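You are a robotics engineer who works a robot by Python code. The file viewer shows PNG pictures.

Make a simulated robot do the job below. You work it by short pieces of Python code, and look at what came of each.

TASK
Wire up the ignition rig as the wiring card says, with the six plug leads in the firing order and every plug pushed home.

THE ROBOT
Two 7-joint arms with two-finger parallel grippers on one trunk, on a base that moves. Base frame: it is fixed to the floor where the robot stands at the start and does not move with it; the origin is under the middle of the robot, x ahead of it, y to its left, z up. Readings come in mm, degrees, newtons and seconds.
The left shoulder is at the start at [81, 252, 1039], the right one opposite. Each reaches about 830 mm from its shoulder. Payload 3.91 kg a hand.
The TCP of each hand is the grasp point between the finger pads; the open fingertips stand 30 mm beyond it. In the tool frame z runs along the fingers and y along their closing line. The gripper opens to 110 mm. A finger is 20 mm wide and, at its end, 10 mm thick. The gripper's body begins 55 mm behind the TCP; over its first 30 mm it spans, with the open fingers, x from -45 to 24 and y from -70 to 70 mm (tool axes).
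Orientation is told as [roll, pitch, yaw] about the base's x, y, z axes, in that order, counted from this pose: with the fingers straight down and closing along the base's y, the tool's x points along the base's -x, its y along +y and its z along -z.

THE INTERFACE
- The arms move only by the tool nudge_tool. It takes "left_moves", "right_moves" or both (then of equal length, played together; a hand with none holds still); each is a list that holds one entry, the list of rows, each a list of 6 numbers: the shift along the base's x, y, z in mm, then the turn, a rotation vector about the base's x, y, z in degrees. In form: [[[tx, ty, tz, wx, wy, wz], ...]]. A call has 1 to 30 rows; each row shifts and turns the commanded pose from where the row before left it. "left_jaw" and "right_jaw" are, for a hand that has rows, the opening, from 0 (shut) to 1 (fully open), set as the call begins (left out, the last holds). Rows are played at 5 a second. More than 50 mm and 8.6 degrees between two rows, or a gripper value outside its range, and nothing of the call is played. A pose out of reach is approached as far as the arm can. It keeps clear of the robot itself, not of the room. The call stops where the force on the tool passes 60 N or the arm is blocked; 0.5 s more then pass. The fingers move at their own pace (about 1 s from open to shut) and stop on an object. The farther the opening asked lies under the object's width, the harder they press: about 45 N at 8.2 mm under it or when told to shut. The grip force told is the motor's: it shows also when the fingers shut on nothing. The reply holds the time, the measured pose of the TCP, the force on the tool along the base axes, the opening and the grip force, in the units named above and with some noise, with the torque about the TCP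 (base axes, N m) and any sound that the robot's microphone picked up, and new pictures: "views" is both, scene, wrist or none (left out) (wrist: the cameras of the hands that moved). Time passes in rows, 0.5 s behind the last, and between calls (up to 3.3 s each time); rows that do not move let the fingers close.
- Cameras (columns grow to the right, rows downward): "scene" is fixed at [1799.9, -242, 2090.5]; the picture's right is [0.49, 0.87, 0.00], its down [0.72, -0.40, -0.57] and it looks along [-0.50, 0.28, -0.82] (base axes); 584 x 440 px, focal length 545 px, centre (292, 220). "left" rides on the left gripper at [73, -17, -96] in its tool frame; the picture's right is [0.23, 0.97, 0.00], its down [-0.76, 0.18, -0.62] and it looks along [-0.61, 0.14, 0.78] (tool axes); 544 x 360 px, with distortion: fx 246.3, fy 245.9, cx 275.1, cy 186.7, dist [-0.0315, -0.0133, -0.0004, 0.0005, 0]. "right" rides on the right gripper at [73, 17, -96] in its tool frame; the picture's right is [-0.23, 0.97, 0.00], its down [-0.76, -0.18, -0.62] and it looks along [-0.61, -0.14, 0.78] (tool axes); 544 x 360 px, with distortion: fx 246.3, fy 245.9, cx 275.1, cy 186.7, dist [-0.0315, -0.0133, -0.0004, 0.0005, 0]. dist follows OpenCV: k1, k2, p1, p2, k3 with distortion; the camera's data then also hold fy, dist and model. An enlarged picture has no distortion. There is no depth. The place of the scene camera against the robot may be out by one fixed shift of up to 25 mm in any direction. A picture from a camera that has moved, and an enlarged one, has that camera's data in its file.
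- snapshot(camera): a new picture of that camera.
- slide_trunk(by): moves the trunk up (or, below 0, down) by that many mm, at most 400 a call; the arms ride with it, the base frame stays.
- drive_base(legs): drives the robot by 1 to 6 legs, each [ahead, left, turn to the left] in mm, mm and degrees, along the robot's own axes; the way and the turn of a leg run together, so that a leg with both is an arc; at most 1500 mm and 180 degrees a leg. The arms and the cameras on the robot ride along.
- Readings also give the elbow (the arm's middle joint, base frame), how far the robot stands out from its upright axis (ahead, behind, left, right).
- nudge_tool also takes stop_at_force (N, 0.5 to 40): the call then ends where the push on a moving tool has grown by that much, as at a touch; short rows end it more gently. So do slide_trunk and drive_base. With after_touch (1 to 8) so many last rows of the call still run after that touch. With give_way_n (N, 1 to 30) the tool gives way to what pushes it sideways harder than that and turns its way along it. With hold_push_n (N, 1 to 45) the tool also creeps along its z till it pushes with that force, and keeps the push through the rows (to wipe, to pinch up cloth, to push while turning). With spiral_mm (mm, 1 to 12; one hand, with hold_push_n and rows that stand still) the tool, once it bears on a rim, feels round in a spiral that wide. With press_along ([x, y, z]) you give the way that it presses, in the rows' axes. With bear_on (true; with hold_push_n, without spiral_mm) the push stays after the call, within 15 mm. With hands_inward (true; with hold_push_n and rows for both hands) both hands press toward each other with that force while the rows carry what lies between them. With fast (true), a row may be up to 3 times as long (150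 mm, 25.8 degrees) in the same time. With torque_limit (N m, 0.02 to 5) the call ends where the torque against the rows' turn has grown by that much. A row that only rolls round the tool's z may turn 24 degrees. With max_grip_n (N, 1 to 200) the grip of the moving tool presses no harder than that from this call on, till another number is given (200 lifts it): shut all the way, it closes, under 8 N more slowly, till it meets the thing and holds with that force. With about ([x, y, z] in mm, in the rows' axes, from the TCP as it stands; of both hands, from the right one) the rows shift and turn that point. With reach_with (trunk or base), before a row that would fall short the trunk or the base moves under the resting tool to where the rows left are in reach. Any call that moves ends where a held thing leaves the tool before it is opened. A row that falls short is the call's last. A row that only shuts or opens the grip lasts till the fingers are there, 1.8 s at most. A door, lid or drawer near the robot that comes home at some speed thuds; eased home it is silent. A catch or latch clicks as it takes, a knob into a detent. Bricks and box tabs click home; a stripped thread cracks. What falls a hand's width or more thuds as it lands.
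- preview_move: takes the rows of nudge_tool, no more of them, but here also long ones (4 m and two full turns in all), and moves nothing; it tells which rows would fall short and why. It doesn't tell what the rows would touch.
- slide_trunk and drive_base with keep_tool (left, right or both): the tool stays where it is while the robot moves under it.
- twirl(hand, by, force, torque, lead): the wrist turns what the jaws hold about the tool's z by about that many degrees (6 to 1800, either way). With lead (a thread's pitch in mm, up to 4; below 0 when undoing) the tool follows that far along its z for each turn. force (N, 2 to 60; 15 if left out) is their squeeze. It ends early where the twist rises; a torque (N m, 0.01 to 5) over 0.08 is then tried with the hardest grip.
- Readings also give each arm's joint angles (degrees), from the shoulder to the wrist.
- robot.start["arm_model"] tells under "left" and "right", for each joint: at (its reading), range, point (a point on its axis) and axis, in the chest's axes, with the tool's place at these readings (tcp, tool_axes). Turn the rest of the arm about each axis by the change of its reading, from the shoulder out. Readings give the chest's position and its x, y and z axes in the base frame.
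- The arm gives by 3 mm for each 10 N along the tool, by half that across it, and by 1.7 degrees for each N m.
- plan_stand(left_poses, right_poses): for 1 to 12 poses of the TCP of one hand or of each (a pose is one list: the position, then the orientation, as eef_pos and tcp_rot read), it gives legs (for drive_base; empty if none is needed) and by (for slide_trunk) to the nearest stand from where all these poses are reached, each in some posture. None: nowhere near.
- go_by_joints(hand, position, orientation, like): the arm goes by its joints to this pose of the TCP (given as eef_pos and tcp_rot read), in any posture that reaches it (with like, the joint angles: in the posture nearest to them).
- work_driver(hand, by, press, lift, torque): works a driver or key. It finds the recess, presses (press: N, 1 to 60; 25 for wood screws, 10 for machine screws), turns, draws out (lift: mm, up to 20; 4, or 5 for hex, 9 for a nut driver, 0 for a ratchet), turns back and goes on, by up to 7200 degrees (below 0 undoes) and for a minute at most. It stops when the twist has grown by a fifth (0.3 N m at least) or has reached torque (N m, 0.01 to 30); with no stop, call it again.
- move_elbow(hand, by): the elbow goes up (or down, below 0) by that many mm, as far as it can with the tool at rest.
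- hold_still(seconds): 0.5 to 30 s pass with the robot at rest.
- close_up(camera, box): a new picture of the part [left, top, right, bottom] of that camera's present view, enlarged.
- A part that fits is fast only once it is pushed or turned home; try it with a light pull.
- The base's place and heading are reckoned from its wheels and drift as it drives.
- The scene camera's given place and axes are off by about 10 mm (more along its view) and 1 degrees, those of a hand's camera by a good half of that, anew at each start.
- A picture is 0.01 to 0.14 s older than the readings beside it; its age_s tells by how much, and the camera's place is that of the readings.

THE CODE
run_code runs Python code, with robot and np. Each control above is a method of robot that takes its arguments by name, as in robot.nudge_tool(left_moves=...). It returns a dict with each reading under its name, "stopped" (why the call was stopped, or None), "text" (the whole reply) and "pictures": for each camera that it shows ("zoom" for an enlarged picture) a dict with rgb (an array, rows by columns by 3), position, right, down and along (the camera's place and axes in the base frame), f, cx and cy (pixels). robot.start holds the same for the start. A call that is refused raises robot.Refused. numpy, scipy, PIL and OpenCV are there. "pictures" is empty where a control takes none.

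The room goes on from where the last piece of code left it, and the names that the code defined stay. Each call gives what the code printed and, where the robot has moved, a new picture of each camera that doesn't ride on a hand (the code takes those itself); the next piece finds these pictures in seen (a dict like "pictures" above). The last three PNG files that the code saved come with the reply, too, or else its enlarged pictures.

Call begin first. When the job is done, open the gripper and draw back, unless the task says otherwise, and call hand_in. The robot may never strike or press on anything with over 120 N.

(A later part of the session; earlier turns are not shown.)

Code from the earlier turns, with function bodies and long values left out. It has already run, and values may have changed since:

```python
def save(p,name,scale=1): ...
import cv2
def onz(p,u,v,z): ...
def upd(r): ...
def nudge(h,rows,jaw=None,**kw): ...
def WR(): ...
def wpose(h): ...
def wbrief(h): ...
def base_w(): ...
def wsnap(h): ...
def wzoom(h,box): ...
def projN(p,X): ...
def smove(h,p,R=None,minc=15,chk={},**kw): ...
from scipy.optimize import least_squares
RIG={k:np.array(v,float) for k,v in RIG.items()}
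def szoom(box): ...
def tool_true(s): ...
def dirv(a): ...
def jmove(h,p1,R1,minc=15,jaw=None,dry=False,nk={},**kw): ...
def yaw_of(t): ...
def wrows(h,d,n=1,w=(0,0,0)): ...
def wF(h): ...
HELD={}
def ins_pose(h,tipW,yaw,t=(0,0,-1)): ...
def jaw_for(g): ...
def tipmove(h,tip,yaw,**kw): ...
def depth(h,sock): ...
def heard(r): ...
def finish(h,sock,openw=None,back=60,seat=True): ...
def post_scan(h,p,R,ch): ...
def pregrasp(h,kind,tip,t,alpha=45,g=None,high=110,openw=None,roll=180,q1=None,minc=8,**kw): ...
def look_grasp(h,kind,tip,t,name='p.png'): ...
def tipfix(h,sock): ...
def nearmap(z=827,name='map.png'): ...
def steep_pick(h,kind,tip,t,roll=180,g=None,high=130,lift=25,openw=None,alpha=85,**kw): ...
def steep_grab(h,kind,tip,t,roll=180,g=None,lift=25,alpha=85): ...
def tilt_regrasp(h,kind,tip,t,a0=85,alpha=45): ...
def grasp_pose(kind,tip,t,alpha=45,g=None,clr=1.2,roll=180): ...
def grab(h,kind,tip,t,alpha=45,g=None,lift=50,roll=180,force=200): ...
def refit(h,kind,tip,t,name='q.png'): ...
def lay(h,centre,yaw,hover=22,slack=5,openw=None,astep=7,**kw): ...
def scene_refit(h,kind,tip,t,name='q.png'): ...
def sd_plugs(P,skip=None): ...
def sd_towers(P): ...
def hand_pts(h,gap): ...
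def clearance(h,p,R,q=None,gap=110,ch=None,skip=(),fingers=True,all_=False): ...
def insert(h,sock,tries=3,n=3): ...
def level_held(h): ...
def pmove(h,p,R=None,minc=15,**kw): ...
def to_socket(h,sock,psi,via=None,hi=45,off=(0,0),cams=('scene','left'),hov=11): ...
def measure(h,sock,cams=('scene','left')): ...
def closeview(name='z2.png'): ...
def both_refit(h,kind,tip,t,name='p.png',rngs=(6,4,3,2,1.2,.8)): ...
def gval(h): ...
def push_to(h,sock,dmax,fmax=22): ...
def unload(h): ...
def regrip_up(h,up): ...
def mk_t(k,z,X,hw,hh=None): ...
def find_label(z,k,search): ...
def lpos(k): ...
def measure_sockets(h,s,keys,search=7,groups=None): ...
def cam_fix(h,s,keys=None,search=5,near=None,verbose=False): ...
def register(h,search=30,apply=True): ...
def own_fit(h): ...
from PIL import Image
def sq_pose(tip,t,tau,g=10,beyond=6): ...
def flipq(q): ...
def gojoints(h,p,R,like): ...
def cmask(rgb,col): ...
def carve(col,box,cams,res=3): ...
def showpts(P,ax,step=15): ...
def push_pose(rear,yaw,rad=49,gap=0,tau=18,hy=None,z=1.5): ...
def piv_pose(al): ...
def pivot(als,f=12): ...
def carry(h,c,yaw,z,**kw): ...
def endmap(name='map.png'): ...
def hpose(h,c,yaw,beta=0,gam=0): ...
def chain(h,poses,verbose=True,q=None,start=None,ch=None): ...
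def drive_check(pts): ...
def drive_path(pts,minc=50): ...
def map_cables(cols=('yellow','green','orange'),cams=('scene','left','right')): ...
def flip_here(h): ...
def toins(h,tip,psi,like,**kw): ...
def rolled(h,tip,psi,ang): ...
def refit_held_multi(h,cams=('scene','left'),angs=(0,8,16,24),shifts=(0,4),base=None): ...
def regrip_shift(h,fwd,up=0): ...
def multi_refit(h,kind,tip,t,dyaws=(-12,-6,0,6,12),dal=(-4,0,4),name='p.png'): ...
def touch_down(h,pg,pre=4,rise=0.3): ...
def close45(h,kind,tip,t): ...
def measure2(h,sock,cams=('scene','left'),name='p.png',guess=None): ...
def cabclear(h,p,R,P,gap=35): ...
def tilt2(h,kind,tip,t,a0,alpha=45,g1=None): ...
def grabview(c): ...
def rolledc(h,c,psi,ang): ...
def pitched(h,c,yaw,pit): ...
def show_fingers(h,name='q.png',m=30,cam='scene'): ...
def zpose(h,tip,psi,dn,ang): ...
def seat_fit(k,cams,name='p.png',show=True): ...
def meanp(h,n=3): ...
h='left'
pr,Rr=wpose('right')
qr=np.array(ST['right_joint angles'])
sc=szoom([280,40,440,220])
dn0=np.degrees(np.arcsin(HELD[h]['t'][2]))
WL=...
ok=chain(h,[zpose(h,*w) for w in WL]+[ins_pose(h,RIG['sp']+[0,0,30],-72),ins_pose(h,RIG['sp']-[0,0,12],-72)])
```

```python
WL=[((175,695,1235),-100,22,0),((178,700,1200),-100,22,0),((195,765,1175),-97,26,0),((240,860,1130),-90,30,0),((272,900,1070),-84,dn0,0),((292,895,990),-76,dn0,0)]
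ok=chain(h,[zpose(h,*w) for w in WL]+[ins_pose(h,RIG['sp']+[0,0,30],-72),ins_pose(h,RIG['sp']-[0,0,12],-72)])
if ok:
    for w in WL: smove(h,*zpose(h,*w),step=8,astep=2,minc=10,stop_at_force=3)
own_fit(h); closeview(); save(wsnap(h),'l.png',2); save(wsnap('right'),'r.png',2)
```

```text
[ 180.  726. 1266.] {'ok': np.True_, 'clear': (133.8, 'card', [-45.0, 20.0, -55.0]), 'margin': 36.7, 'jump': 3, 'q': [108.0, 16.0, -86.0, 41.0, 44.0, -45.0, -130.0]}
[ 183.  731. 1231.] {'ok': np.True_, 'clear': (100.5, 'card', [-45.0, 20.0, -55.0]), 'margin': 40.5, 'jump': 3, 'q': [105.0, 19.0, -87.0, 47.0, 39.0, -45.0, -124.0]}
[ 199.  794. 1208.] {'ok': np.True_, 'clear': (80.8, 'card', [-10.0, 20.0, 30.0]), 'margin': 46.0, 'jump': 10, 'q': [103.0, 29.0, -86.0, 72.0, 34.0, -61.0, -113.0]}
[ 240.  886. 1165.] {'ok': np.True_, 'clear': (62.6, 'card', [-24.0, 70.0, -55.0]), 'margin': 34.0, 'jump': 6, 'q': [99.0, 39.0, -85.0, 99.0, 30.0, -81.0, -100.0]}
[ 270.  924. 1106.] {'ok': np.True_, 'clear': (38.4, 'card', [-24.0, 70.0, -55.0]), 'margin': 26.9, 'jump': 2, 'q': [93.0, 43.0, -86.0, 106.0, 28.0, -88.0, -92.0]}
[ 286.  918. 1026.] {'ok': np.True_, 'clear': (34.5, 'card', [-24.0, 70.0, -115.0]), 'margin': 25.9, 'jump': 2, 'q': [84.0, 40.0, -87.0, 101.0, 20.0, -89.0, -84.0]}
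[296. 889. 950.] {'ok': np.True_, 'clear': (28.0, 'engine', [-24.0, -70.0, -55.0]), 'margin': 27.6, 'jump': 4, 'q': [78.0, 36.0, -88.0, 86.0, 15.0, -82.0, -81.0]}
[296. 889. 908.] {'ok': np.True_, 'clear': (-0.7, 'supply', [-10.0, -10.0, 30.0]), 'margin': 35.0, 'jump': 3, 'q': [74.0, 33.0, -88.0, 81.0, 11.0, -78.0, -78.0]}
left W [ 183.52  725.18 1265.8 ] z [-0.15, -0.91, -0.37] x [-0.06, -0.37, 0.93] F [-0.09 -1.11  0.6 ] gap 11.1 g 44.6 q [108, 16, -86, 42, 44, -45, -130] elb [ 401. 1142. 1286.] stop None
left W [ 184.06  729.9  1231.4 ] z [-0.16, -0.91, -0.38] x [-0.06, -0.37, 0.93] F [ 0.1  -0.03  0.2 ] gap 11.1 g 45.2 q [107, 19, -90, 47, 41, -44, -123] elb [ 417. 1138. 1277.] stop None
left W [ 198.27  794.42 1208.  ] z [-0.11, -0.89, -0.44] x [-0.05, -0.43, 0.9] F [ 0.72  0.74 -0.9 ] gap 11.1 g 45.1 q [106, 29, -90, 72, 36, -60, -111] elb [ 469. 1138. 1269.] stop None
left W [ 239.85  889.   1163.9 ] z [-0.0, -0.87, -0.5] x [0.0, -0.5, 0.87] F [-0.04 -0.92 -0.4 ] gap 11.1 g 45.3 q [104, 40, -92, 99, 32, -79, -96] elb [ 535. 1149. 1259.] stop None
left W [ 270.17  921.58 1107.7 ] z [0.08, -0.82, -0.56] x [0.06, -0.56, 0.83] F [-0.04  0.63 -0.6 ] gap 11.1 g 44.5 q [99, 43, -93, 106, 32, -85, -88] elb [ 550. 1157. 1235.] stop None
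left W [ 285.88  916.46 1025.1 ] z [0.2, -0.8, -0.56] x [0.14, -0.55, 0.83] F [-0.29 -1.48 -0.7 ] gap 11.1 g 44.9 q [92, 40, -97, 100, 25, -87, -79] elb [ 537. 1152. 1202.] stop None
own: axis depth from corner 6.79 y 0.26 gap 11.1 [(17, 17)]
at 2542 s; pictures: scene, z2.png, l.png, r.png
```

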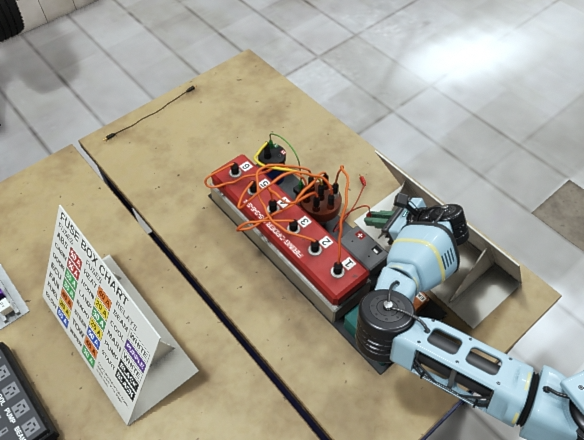

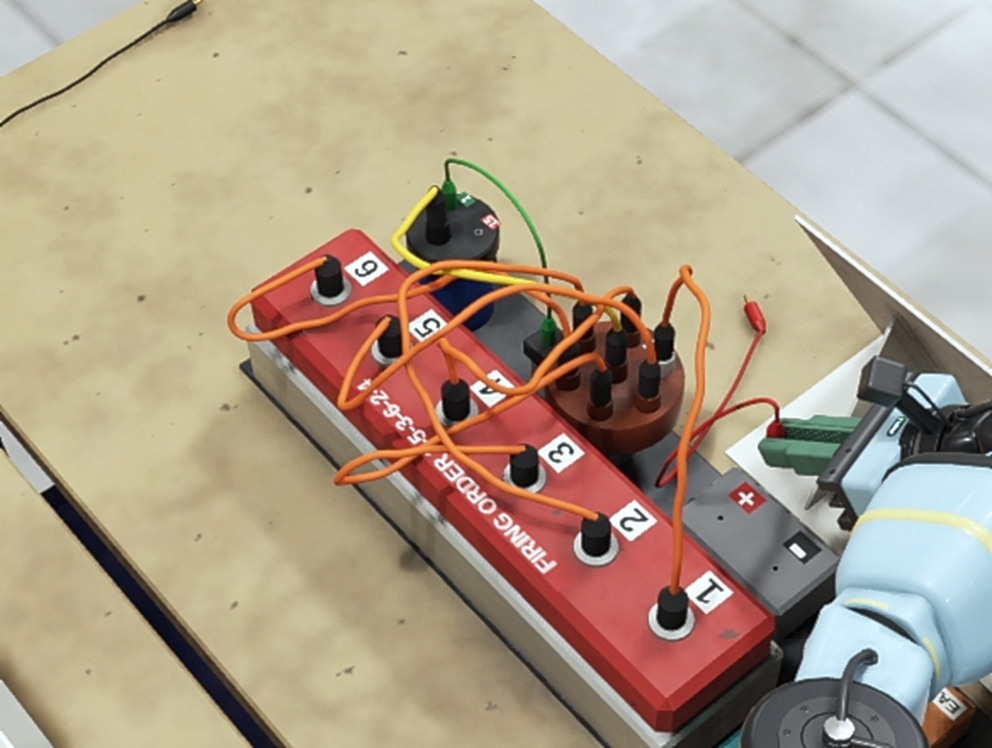

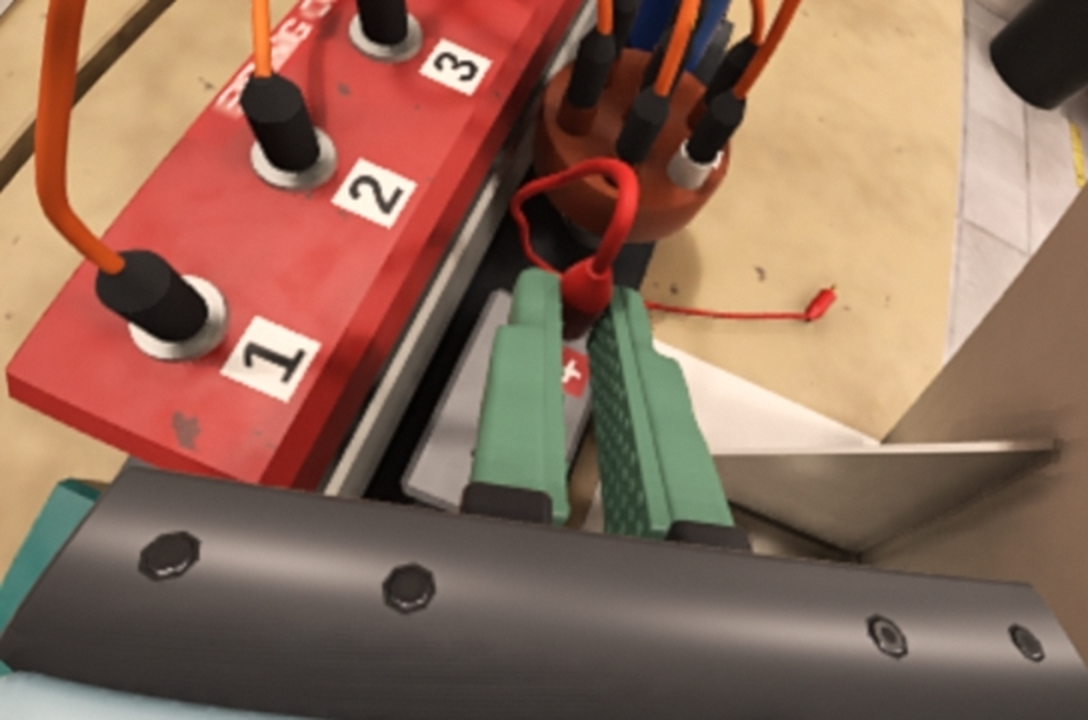

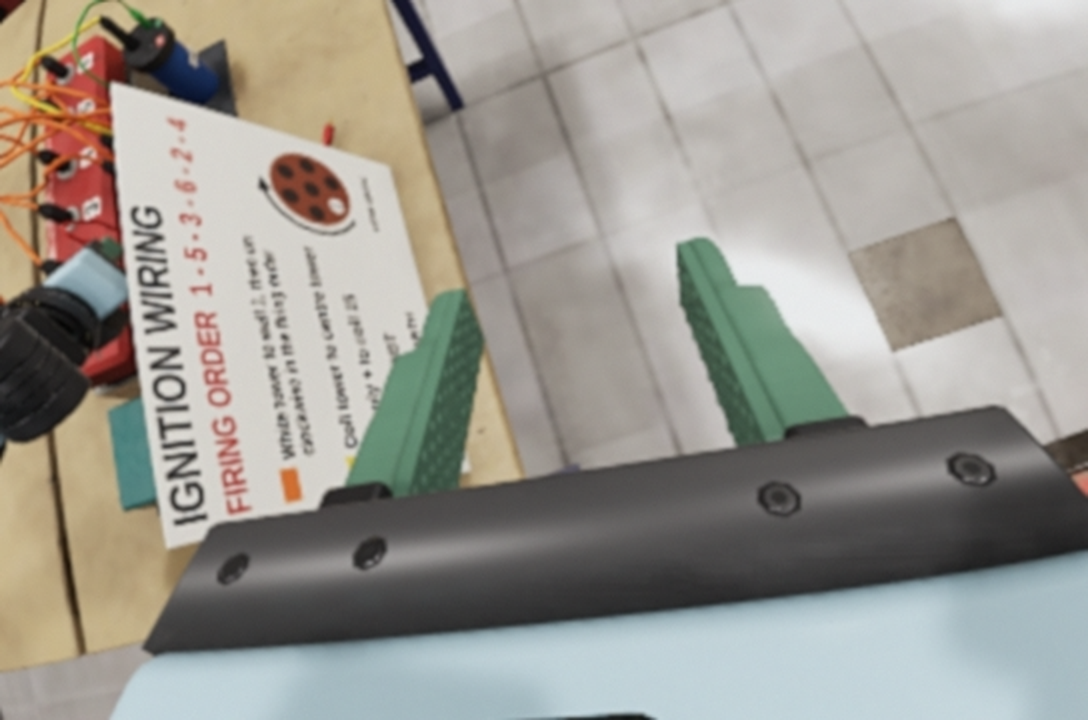

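```python
print(register(h,search=15)); print(base_w())
psi=-72
tipmove(h,RIG['sp']+[-4,8,50],psi,step=8,minc=8,stop_at_force=3)
tipmove(h,RIG['sp']+[0,0,10],psi,step=6,minc=4,stop_at_force=3); robot.hold_still(seconds=.5)
tp,tt=measure(h,'sp',cams=('scene',)); print(gval(h)); closeview(); save(wsnap(h),'l.png',2)
```

```text
reg left 3 dx,dy,dpsi,dz [-1.15  2.18  0.12 -1.01] res 0.1
reg left 4 dx,dy,dpsi,dz [-0.03 -0.01  0.04 -1.  ] res 0.1
[-0.03 -0.01  0.04 -1.  ]
[ 206.88 1562.   -108.1 ]
left W [289.32 898.4  971.9 ] z [0.26, -0.79, -0.56] x [0.18, -0.53, 0.83] F [ 0.22  0.04 -0.5 ] gap 11.1 g 45.4 q [87, 36, -98, 90, 22, -84, -75] elb [ 517. 1150. 1170.] stop None
left W [297.25 886.73 929.8 ] z [0.26, -0.79, -0.56] x [0.17, -0.53, 0.83] F [ 0.62 -0.38  0.1 ] gap 11.1 g 45.4 q [83, 34, -99, 84, 18, -78, -73] elb [ 511. 1157. 1149.] stop None
no fix left
no fix left
held left tip [-14.18  -0.55  35.31] t [-81.93  -0.23  57.34] d [ 2.2  -0.67 -3.13] | tilt [ 0.61 -0.94] [(5, 5), (14, 14)]
offset [ 3.72  1.92 12.86]
2.660240580248878
at 2548 s; pictures: scene, p.png, z2.png, l.png
```

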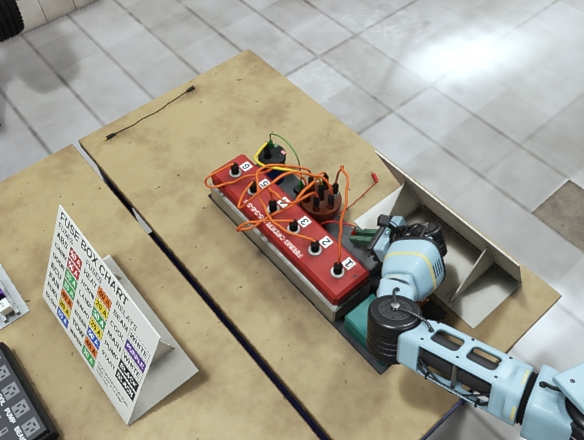

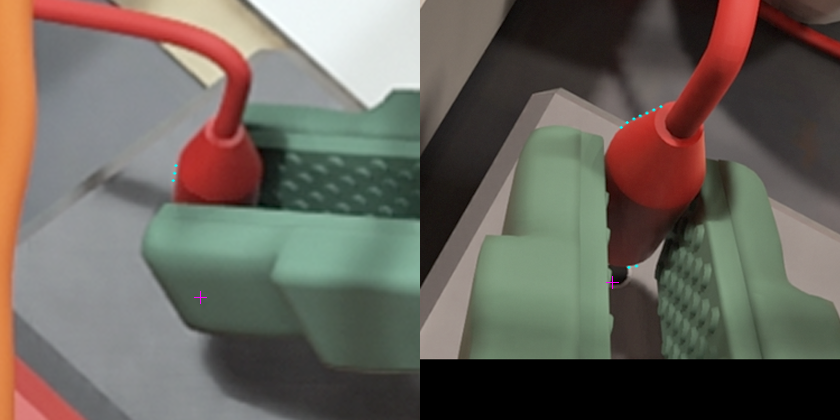

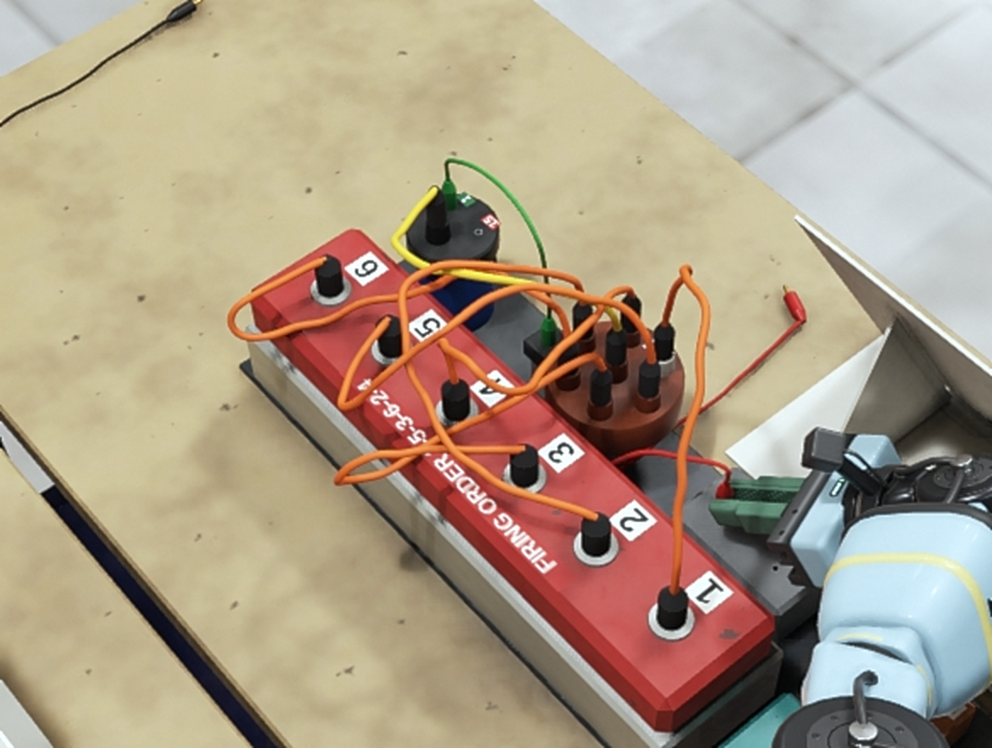

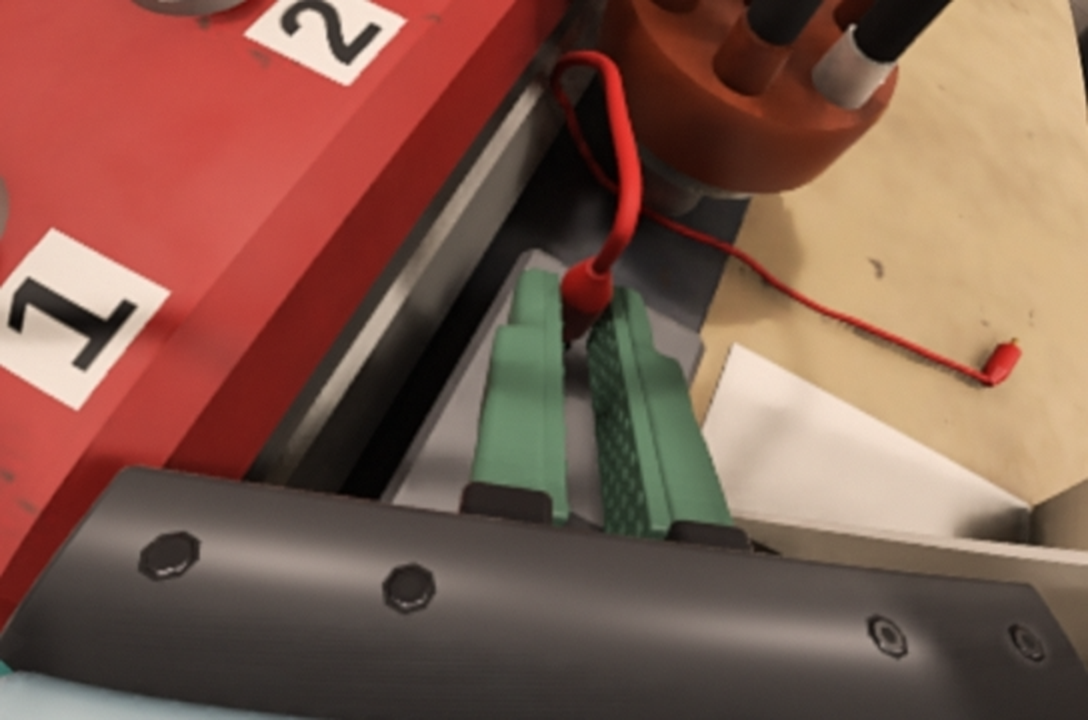

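```python
HELD[h]=dict(kind='lt',tip=np.array([-17.6,0.2,40.4]),t=np.array([-.83,0,.558]))
def rings(tip,t,kind='lt'):
    u=np.cross(t,[0,1,0.]); u/=np.linalg.norm(u); v=np.cross(t,u); a=np.radians(np.arange(0,360,6))
    return [tip-t*s+r*(np.outer(np.cos(a),u)+np.outer(np.sin(a),v)) for s,r in ((0,.8),(12,5.7),(13,6.5),(34.3,6.5),(44.3,3))]
def own_view(h,box=None,k=2,gain=1.4,name='q.png',marks=()):
    box=box or ([245,115,335,195] if h=='left' else [240,110,330,190]); s=wsnap(h); p,R=tool_true(s); z=wzoom(h,box)
    im=cv2.resize(np.clip(np.array(z['rgb']).astype(float)*gain,0,255).astype(np.uint8),None,fx=k,fy=k,interpolation=cv2.INTER_CUBIC); raw=im.copy(); H=HELD[h]
    for rg in rings(H['tip'],H['t']):
        for uv in (projN(z,rg@R.T+p)+.5)*k-.5: cv2.circle(im,tuple(np.round(uv).astype(int)),1,(0,255,255),-1)
    for m in marks: cv2.drawMarker(im,tuple(np.round((projN(z,np.array([m]))[0]+.5)*k-.5).astype(int)),(255,0,255),cv2.MARKER_CROSS,14,1)
    save(np.hstack([raw,im]),name); return z,(p,R)
z,tl=own_view(h,marks=[RIG['sp']]); print(z['rgb'].shape)
```

```text
(358, 544, 3)
at 2548 s; pictures: none, as the robot has not moved
```

```python
im=np.array(Image.open('q.png')); print(im.shape); w=im.shape[1]//2
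Image.fromarray(im[:,:w]).save('a.png'); Image.fromarray(im[:,w:]).save('b.png')
```

```text
(716, 2176, 3)
at 2548 s; pictures: a.png, b.png
```

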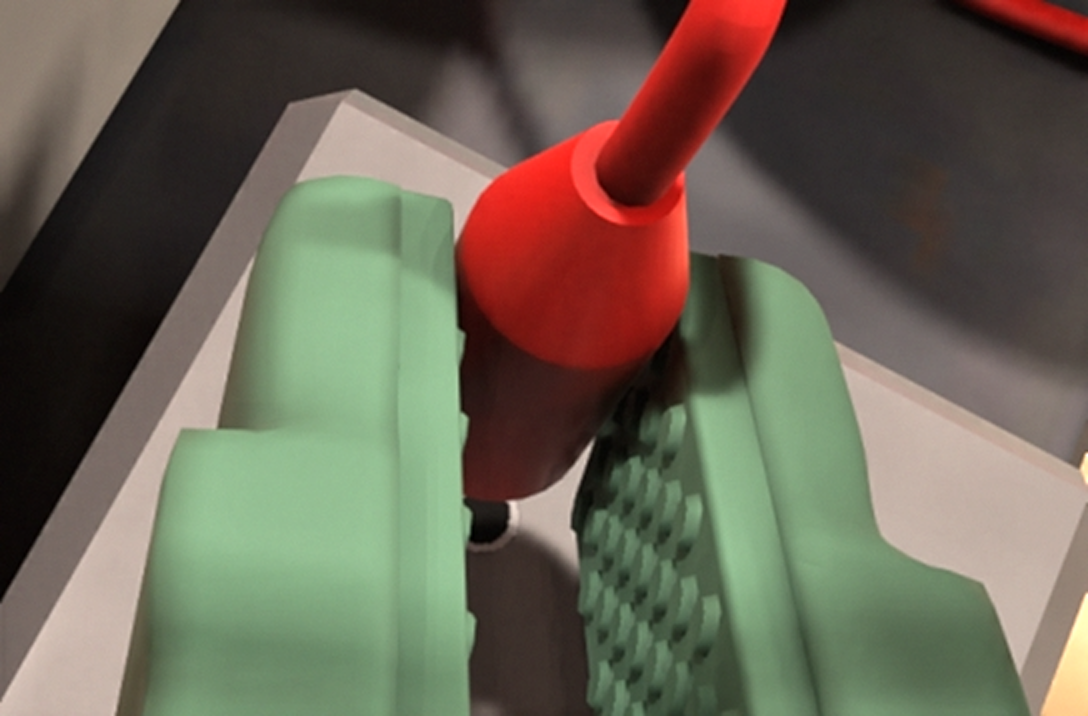

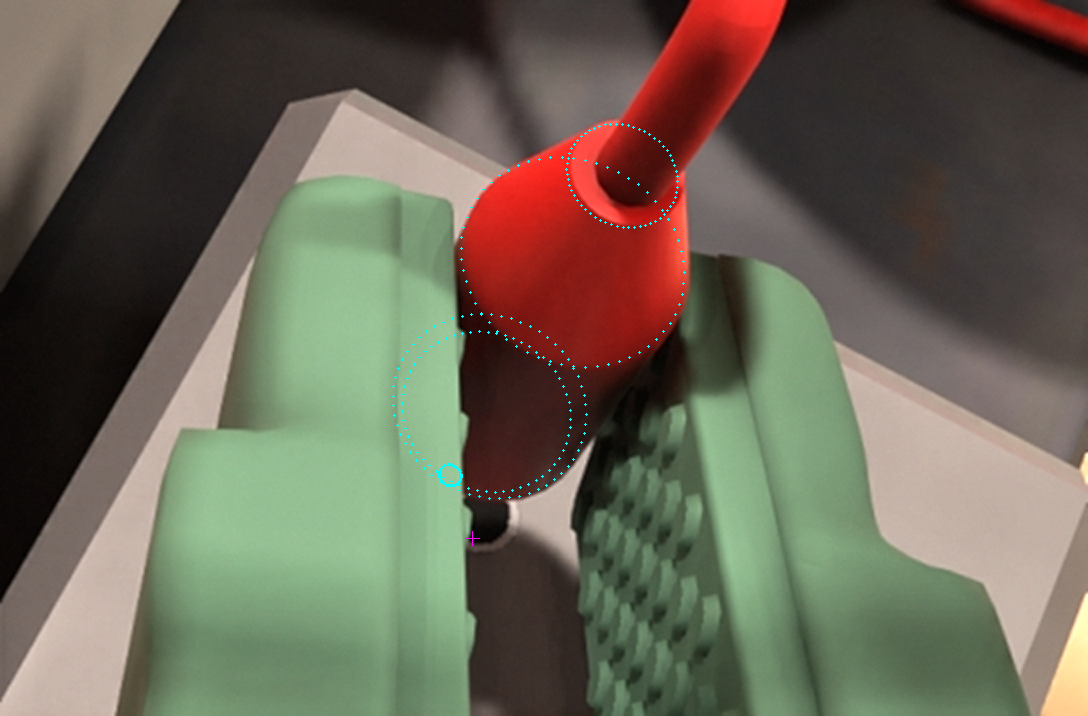

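```python
def own_view(h,box=None,k=2,gain=1.4,marks=(),pts=()):
    box=box or ([245,115,335,195] if h=='left' else [240,110,330,190]); s=wsnap(h); p,R=tool_true(s); z=wzoom(h,box)
    im=cv2.resize(np.clip(np.array(z['rgb']).astype(float)*gain,0,255).astype(np.uint8),None,fx=k,fy=k,interpolation=cv2.INTER_CUBIC); H=HELD[h]
    for rg in rings(H['tip'],H['t']):
        for uv in (projN(z,rg[::2]@R.T+p)+.5)*k-.5: cv2.circle(im,tuple(np.round(uv).astype(int)),1,(0,255,255),-1)
    for m in marks: cv2.drawMarker(im,tuple(np.round((projN(z,np.array([m]))[0]+.5)*k-.5).astype(int)),(255,0,255),cv2.MARKER_CROSS,14,1)
    for m in pts: cv2.drawMarker(im,tuple(np.round((projN(z,np.array([m]))[0]+.5)*k-.5).astype(int)),(255,255,0),cv2.MARKER_TILTED_CROSS,12,1)
    Image.fromarray(im).save('q.png'); return z,(p,R)
def tip_now(h): p,R=tool_true(wsnap(h)); return p+R@HELD[h]['tip']
print(tip_now(h)-RIG['sp'])
nudge(h,wrows(h,[0,0,-4],2)+[[0]*6]); r=nudge(h,wrows(h,[0,0,-12],20),stop_at_force=2); print(bool(r['stopped']),tip_now(h)-RIG['sp'],wF(h))
for i in range(2): upd(robot.hold_still(seconds=.5)); print(tip_now(h)-RIG['sp'],wF(h))
z,tl=own_view(h,marks=[RIG['sp']]); save(szoom([340,222,385,252])['rgb'],'a.png')
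```

```text
[ 3.74 -0.51  7.18]
True [ 4.51  0.47 -3.8 ] [-0.59 -0.67  0.8 ]
[ 5.51  1.26 -2.9 ] [-0.73 -0.01 -0.2 ]
[ 5.36  1.24 -2.91] [0.23 0.87 0.3 ]
at 2553 s; pictures: scene, q.png, a.png
```

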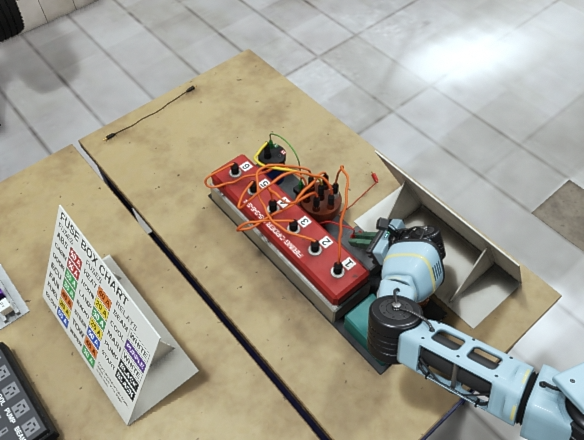

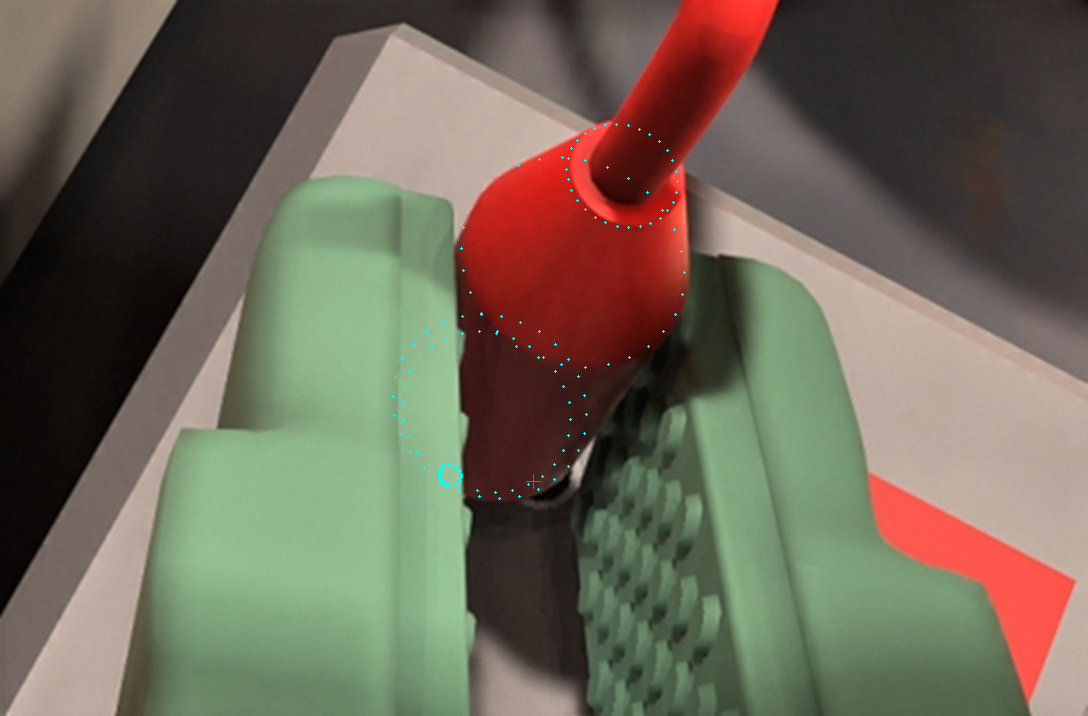

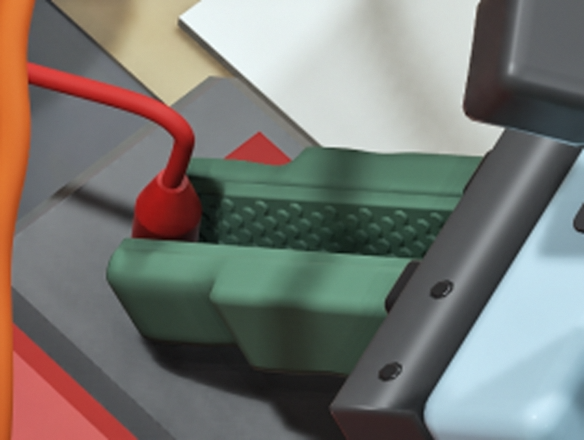

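```python
HELD[h]=dict(kind='lt',tip=np.array([-16.2,-0.1,38.0]),t=np.array([-.83,0,.558]))
p,R=wpose(h); fw=dirv(yaw_of(R[:,2])); lf=np.cross([0,0,1],fw)
nudge(h,wrows(h,[0,0,5],3)+wrows(h,fw*4,2)+[[0]*6]*2); robot.hold_still(seconds=.5)
print(tip_now(h)-RIG['sp']); z0,tl0=own_view(h,marks=[RIG['sp']])
```

```text
[ 4.18 -1.42  5.32]
at 2555 s; pictures: scene, q.png
```

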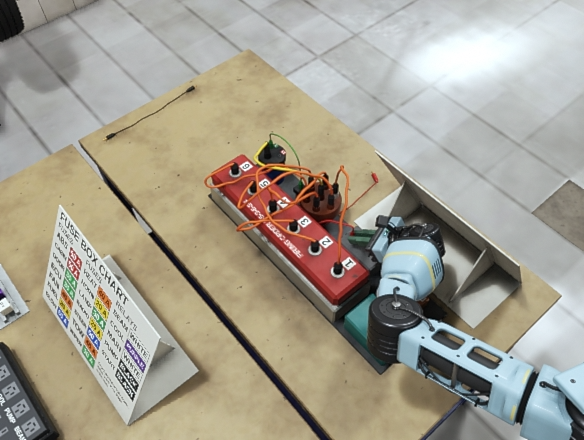

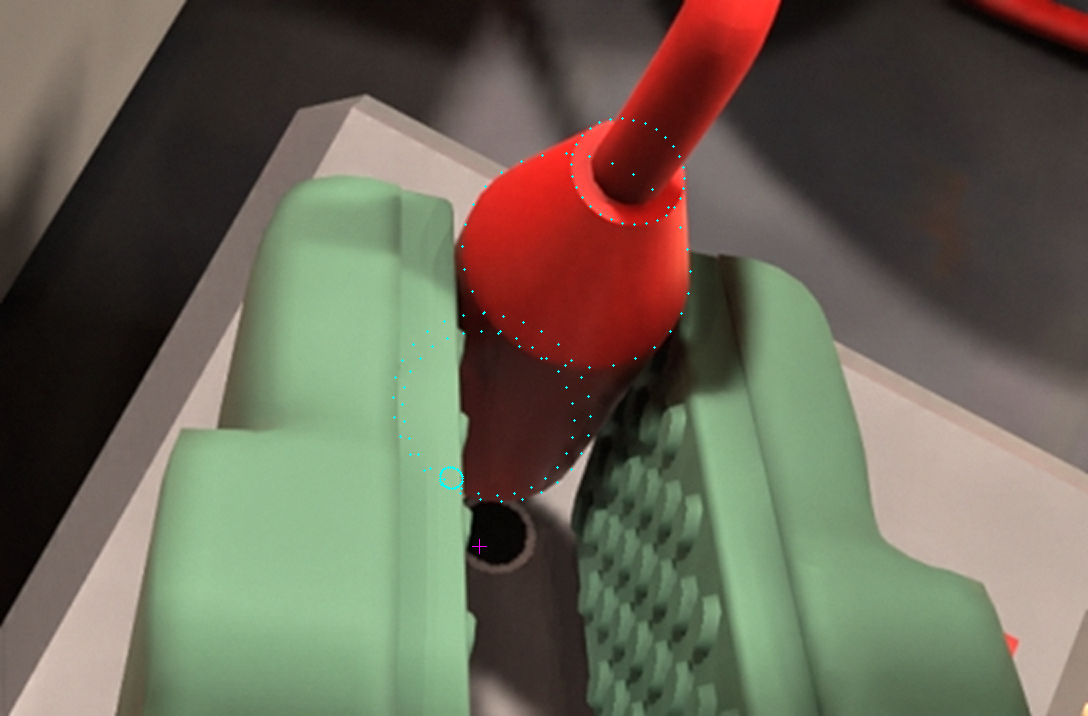

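```python
def gray(z): return cv2.cvtColor(np.array(z['rgb']).astype(np.uint8),cv2.COLOR_RGB2GRAY).astype(np.float32)
def px(u,v,k=2): return (u+.5)/k-.5,(v+.5)/k-.5
def ref_make(z,tl,hole,feats,zpl):
    H=onz(z,*px(*hole),zpl); g=gray(z); F=[]
    for f in feats:
        u,v=px(*f); F.append(dict(rel=onz(z,u,v,zpl)-H,patch=cv2.getRectSubPix(g,(21,21),(float(u),float(v)))))
    tip=tl[0]+tl[1]@HELD[h]['tip']; print('tip - hole',tip-H); return dict(F=F,H=H,zpl=zpl)
def ref_meas(ref,box=None,show=True,srch=22):
    z,tl=own_view(h,box=box,marks=[ref['H']],pts=[ref['H']+f['rel'] for f in ref['F']]); g=gray(z); out=[]
    for f in ref['F']:
        u,v=projN(z,(ref['H']+f['rel'])[None])[0]; W=cv2.getRectSubPix(g,(21+2*srch,21+2*srch),(float(u),float(v))); m=cv2.matchTemplate(W,f['patch'],cv2.TM_CCOEFF_NORMED)
        j,i=np.unravel_index(m.argmax(),m.shape); du=dv=0
        if 0<i<2*srch and 0<j<2*srch:
            du=.5*(m[j,i-1]-m[j,i+1])/(m[j,i-1]-2*m[j,i]+m[j,i+1]); dv=.5*(m[j-1,i]-m[j+1,i])/(m[j-1,i]-2*m[j,i]+m[j+1,i])
        Hh=onz(z,u+i+du-srch,v+j+dv-srch,ref['zpl'])-f['rel']; out.append((float(m.max()),tl[0]+tl[1]@HELD[h]['tip']-Hh))
    print('  tip-hole',[(round(a,2),b.round(2)) for a,b in out]); good=[b for a,b in out if a>0.8]
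    return np.mean(good,0) if good else None
zpl=RIG['sp'][2]-0.9
ref=ref_make(z0,tl0,(497,534),[(357,107)],zpl); e=ref_meas(ref)
for i in range(4):
    nudge(h,wrows(h,[-e[0]*(1 if i==0 else .8),-e[1]*(1 if i==0 else .8),(3.0-e[2])*(1 if i==0 else .6)],3 if i==0 else 1)+[[0]*6]*2); e=ref_meas(ref)
    if e is None or np.abs(e[:2]).max()<0.35: break
```

```text
tip - hole [4.99 0.44 6.22]
  tip-hole [(1.0, array([4.98, 0.44, 6.22]))]
  tip-hole [(0.99, array([ 0.14, -1.33,  1.27]))]
  tip-hole [(0.99, array([-0.27,  0.56,  3.17]))]
  tip-hole [(0.99, array([ 0.74, -0.74,  1.98]))]
  tip-hole [(0.99, array([-0.77,  0.15,  4.84]))]
at 2558 s; pictures: scene, q.png
```

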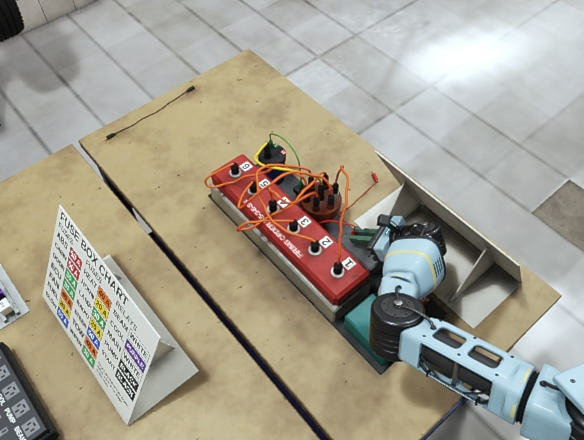

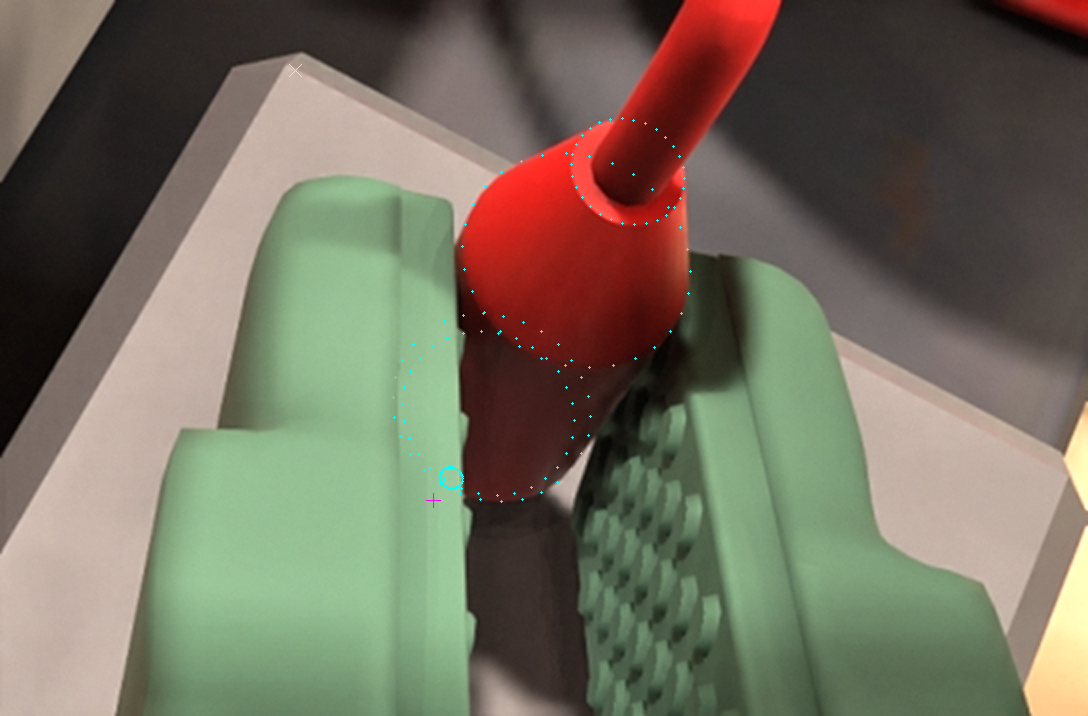

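```python
z1,tl1=own_view(h); g1=gray(z1); P_=[px(293,65),px(1064,461)]; T_=[cv2.getRectSubPix(g1,(21,21),(float(u),float(v))) for u,v in P_]
def track(g,u,v,patch,srch=10):
    W=cv2.getRectSubPix(g,(21+2*srch,21+2*srch),(float(u),float(v))); m=cv2.matchTemplate(W,patch,cv2.TM_CCOEFF_NORMED); j,i=np.unravel_index(m.argmax(),m.shape); du=dv=0
    if 0<i<2*srch and 0<j<2*srch:
        du=.5*(m[j,i-1]-m[j,i+1])/(m[j,i-1]-2*m[j,i]+m[j,i+1]); dv=.5*(m[j-1,i]-m[j+1,i])/(m[j-1,i]-2*m[j,i]+m[j+1,i])
    return np.array([u+i+du-srch,v+j+dv-srch]),float(m.max())
for i in range(7):
    if i in (2,4,6): nudge(h,[[0]*6]*2)
    else: robot.hold_still(seconds=.5)
    z,tl=own_view(h); g=gray(z); q=[track(g,*P_[k],T_[k])[0] for k in (0,1)]; print((q[0]-P_[0]).round(2),(q[1]-P_[1]).round(2),(tl[0]+tl[1]@HELD[h]['tip']-ref['H']).round(2))
```

```text
[-0.32 -1.43] [ 0.1  -1.19] [-0.41  0.06  4.73]
[-0.32 -1.52] [ 0.05 -1.27] [-0.5   0.09  4.73]
[-0.51 -1.27] [-0.12 -1.01] [-0.41  0.06  4.73]
[-0.25 -1.11] [ 0.04 -0.9 ] [-0.4   0.06  4.73]
[-0.17 -1.05] [ 0.12 -0.89] [-0.4   0.06  4.73]
[-0.21 -1.09] [ 0.1  -0.96] [-0.4   0.05  4.73]
[-0.21 -1.08] [ 0.07 -0.96] [-0.4   0.06  4.73]
at 2562 s; pictures: scene, q.png
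```

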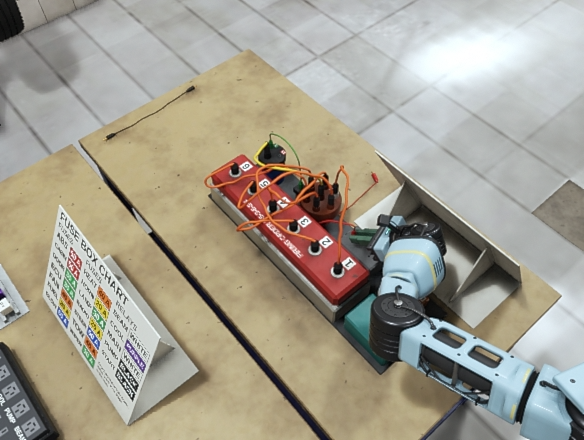

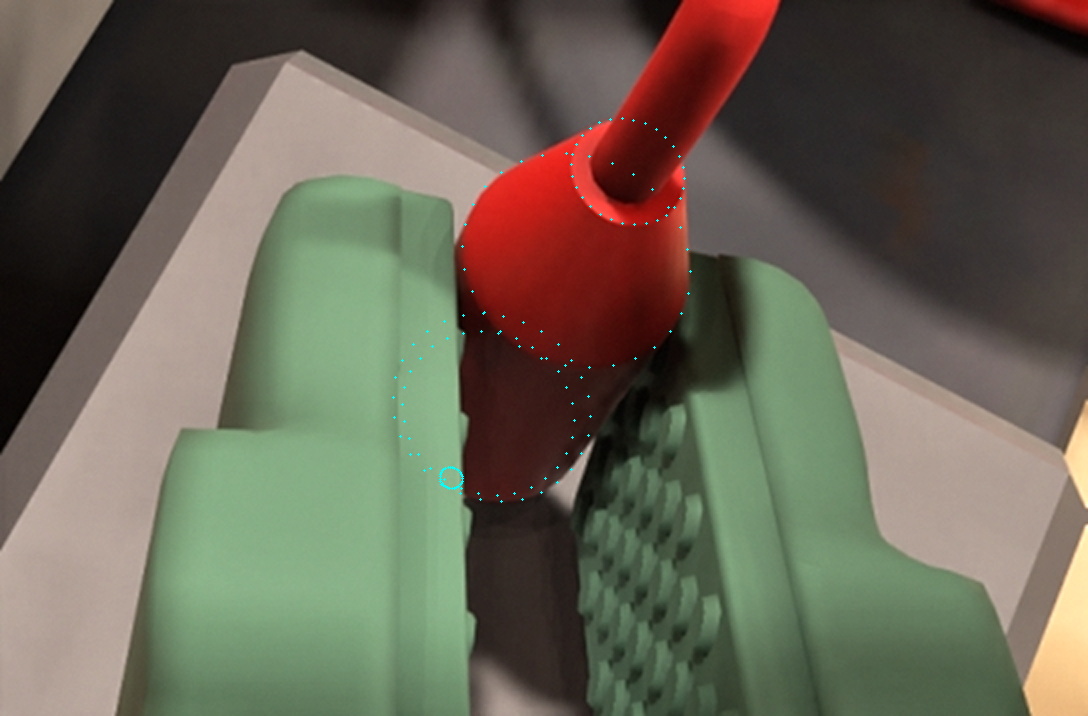

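```python
def ref_add(ref,z,known_px,new_px):
    g=gray(z); A=onz(z,*px(*known_px),ref['zpl']); B=onz(z,*px(*new_px),ref['zpl']); u,v=px(*new_px)
    ref['F'].append(dict(rel=ref['F'][0]['rel']+B-A,patch=cv2.getRectSubPix(g,(21,21),(float(u),float(v)))))
def ref_solve(ref,box=None,srch=20,wz=0.25):
    z,tl=own_view(h,box=box,pts=[ref['H']+f['rel'] for f in ref['F']]); g=gray(z); obs=[]
    for f in ref['F']:
        u,v=projN(z,(ref['H']+f['rel'])[None])[0]
        if not(12<u<g.shape[1]-8 and 12<v<g.shape[0]-12): continue
        q,sc=track(g,u,v,f['patch'],srch)
        if sc>0.8: obs.append((f['rel'],q))
    if not obs: print('no features'); return None
    fun=lambda d:np.r_[np.concatenate([projN(z,(ref['H']+d+r_)[None])[0]-q for r_,q in obs]),wz*d[2]]
    so=least_squares(fun,np.zeros(3)); e=tl[0]+tl[1]@HELD[h]['tip']-ref['H']-so.x; print('  n',len(obs),'tip-hole',e.round(2),'shift',so.x.round(2),'res',np.abs(so.fun[:-1]).max().round(2)); return e
zc,tlc=own_view(h); gc=gray(zc); qa,_=track(gc,*px(293,63),ref['F'][0]['patch']); ref_add(ref,zc,tuple((qa+.5)*2-.5),(1064,459))
e=ref_solve(ref)
for i in range(3):
    if np.abs(e[:2]).max()<0.4: break
    nudge(h,wrows(h,[-0.6*e[0],-0.6*e[1],-0.7],1)+[[0]*6]*2); e=ref_solve(ref)
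nudge(h,wrows(h,[0,0,-max(0.5,e[2]-2.2)],2)+[[0]*6]*2); e=ref_solve(ref)
```

```text
n 2 tip-hole [-0.86  0.22  4.72] shift [ 0.46 -0.16  0.01] res 0.02
  n 1 tip-hole [-0.15  0.42  2.51] shift [ 1.58  1.2  -0.  ] res 0.0
  n 1 tip-hole [ 0.72 -0.88  1.58] shift [ 1.47  0.06 -0.  ] res 0.0
  n 1 tip-hole [-0.29  0.08  2.28] shift [ 0.36  0.86 -0.  ] res 0.0
  n 1 tip-hole [-0.25  0.46  2.01] shift [ 0.55 -0.35 -0.  ] res 0.0
at 2565 s; pictures: scene, q.png
```

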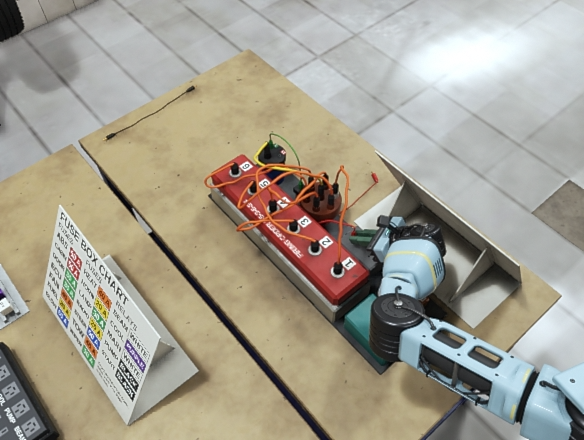

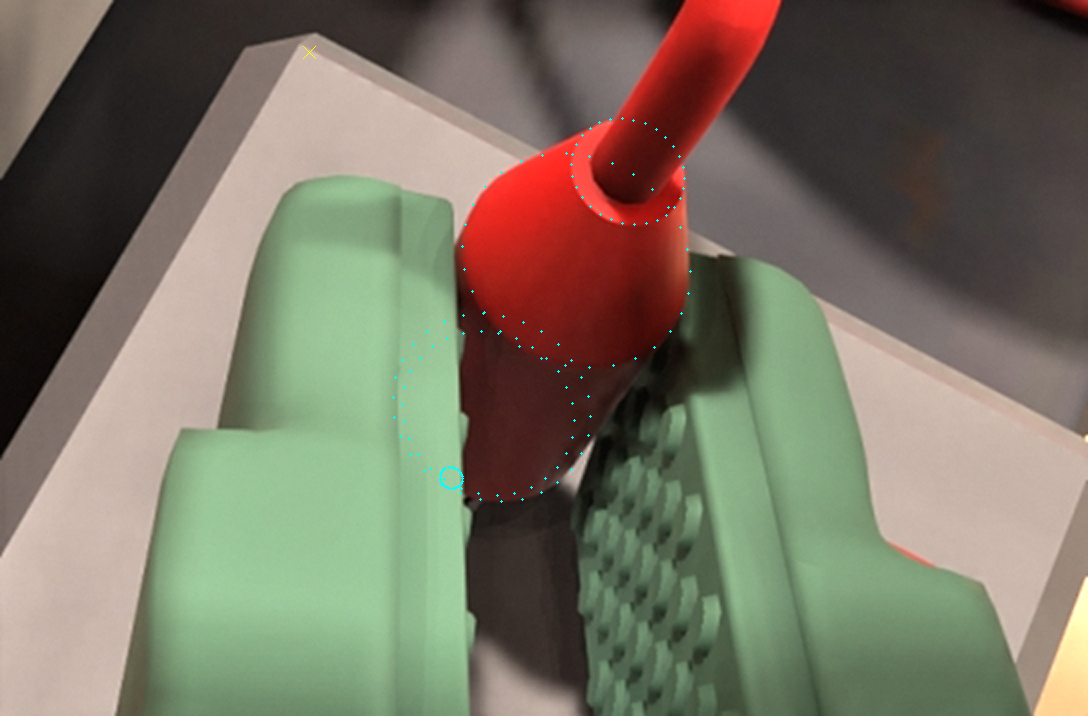

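```python
import inspect
wbrief(h); print(wF(h), depth(h,'sp'))
e=ref_solve(ref,box=[245,115,345,205])
s=wsnap(h); save(s,'a.png') if False else None
```

```text
left W [293.79 884.66 919.1 ] z [0.26, -0.79, -0.56] x [0.17, -0.53, 0.83] F [ 0.3   0.75 -1.  ] gap 11.1 g 45.2 q [83, 33, -100, 82, 18, -77, -72] elb [ 502. 1157. 1147.] stop None
[ 0.3   0.75 -1.  ] -0.9600693999627765
  n 2 tip-hole [-0.35  1.01  2.89] shift [ 0.65 -0.9  -0.89] res 0.51
at 2565 s; pictures: q.png
```

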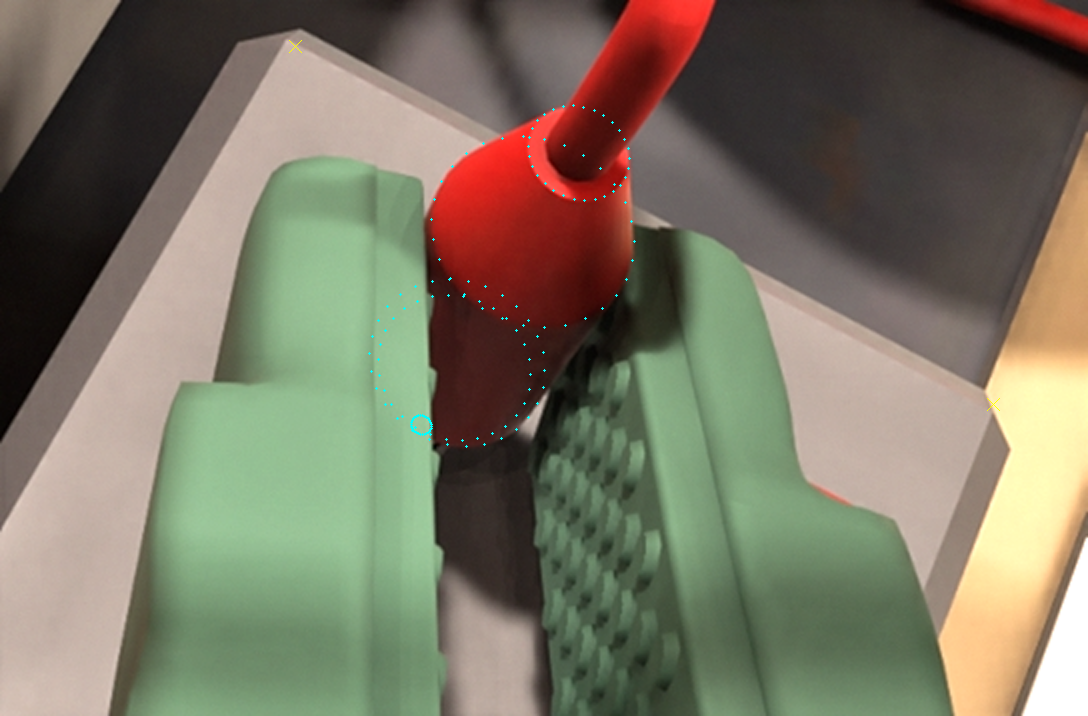

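```python
r=nudge(h,wrows(h,[0.3,-0.8,0],1)+[[0]*6]*2); e=ref_solve(ref,box=[245,115,345,205])
r=nudge(h,wrows(h,[0,0,-6],6)+[[0]*6]*2,stop_at_force=3); print(r['stopped'],wF(h),depth(h,'sp'),heard(r))
e=ref_solve(ref,box=[245,115,345,205])
```

```text
n 2 tip-hole [-0.46  0.97  2.86] shift [ 0.64 -0.82 -0.75] res 0.41
stopped in row 4 (left hand): the force on the tool changed by as much as was asked; the commanded pose now lies on the row's line, as far along as the tool got [1.87 1.15 1.  ] 1.738767003443968 []
  n 1 tip-hole [-1.1  -0.55 -2.33] shift [2.37 0.95 0.  ] res 0.0
at 2567 s; pictures: scene, q.png
```

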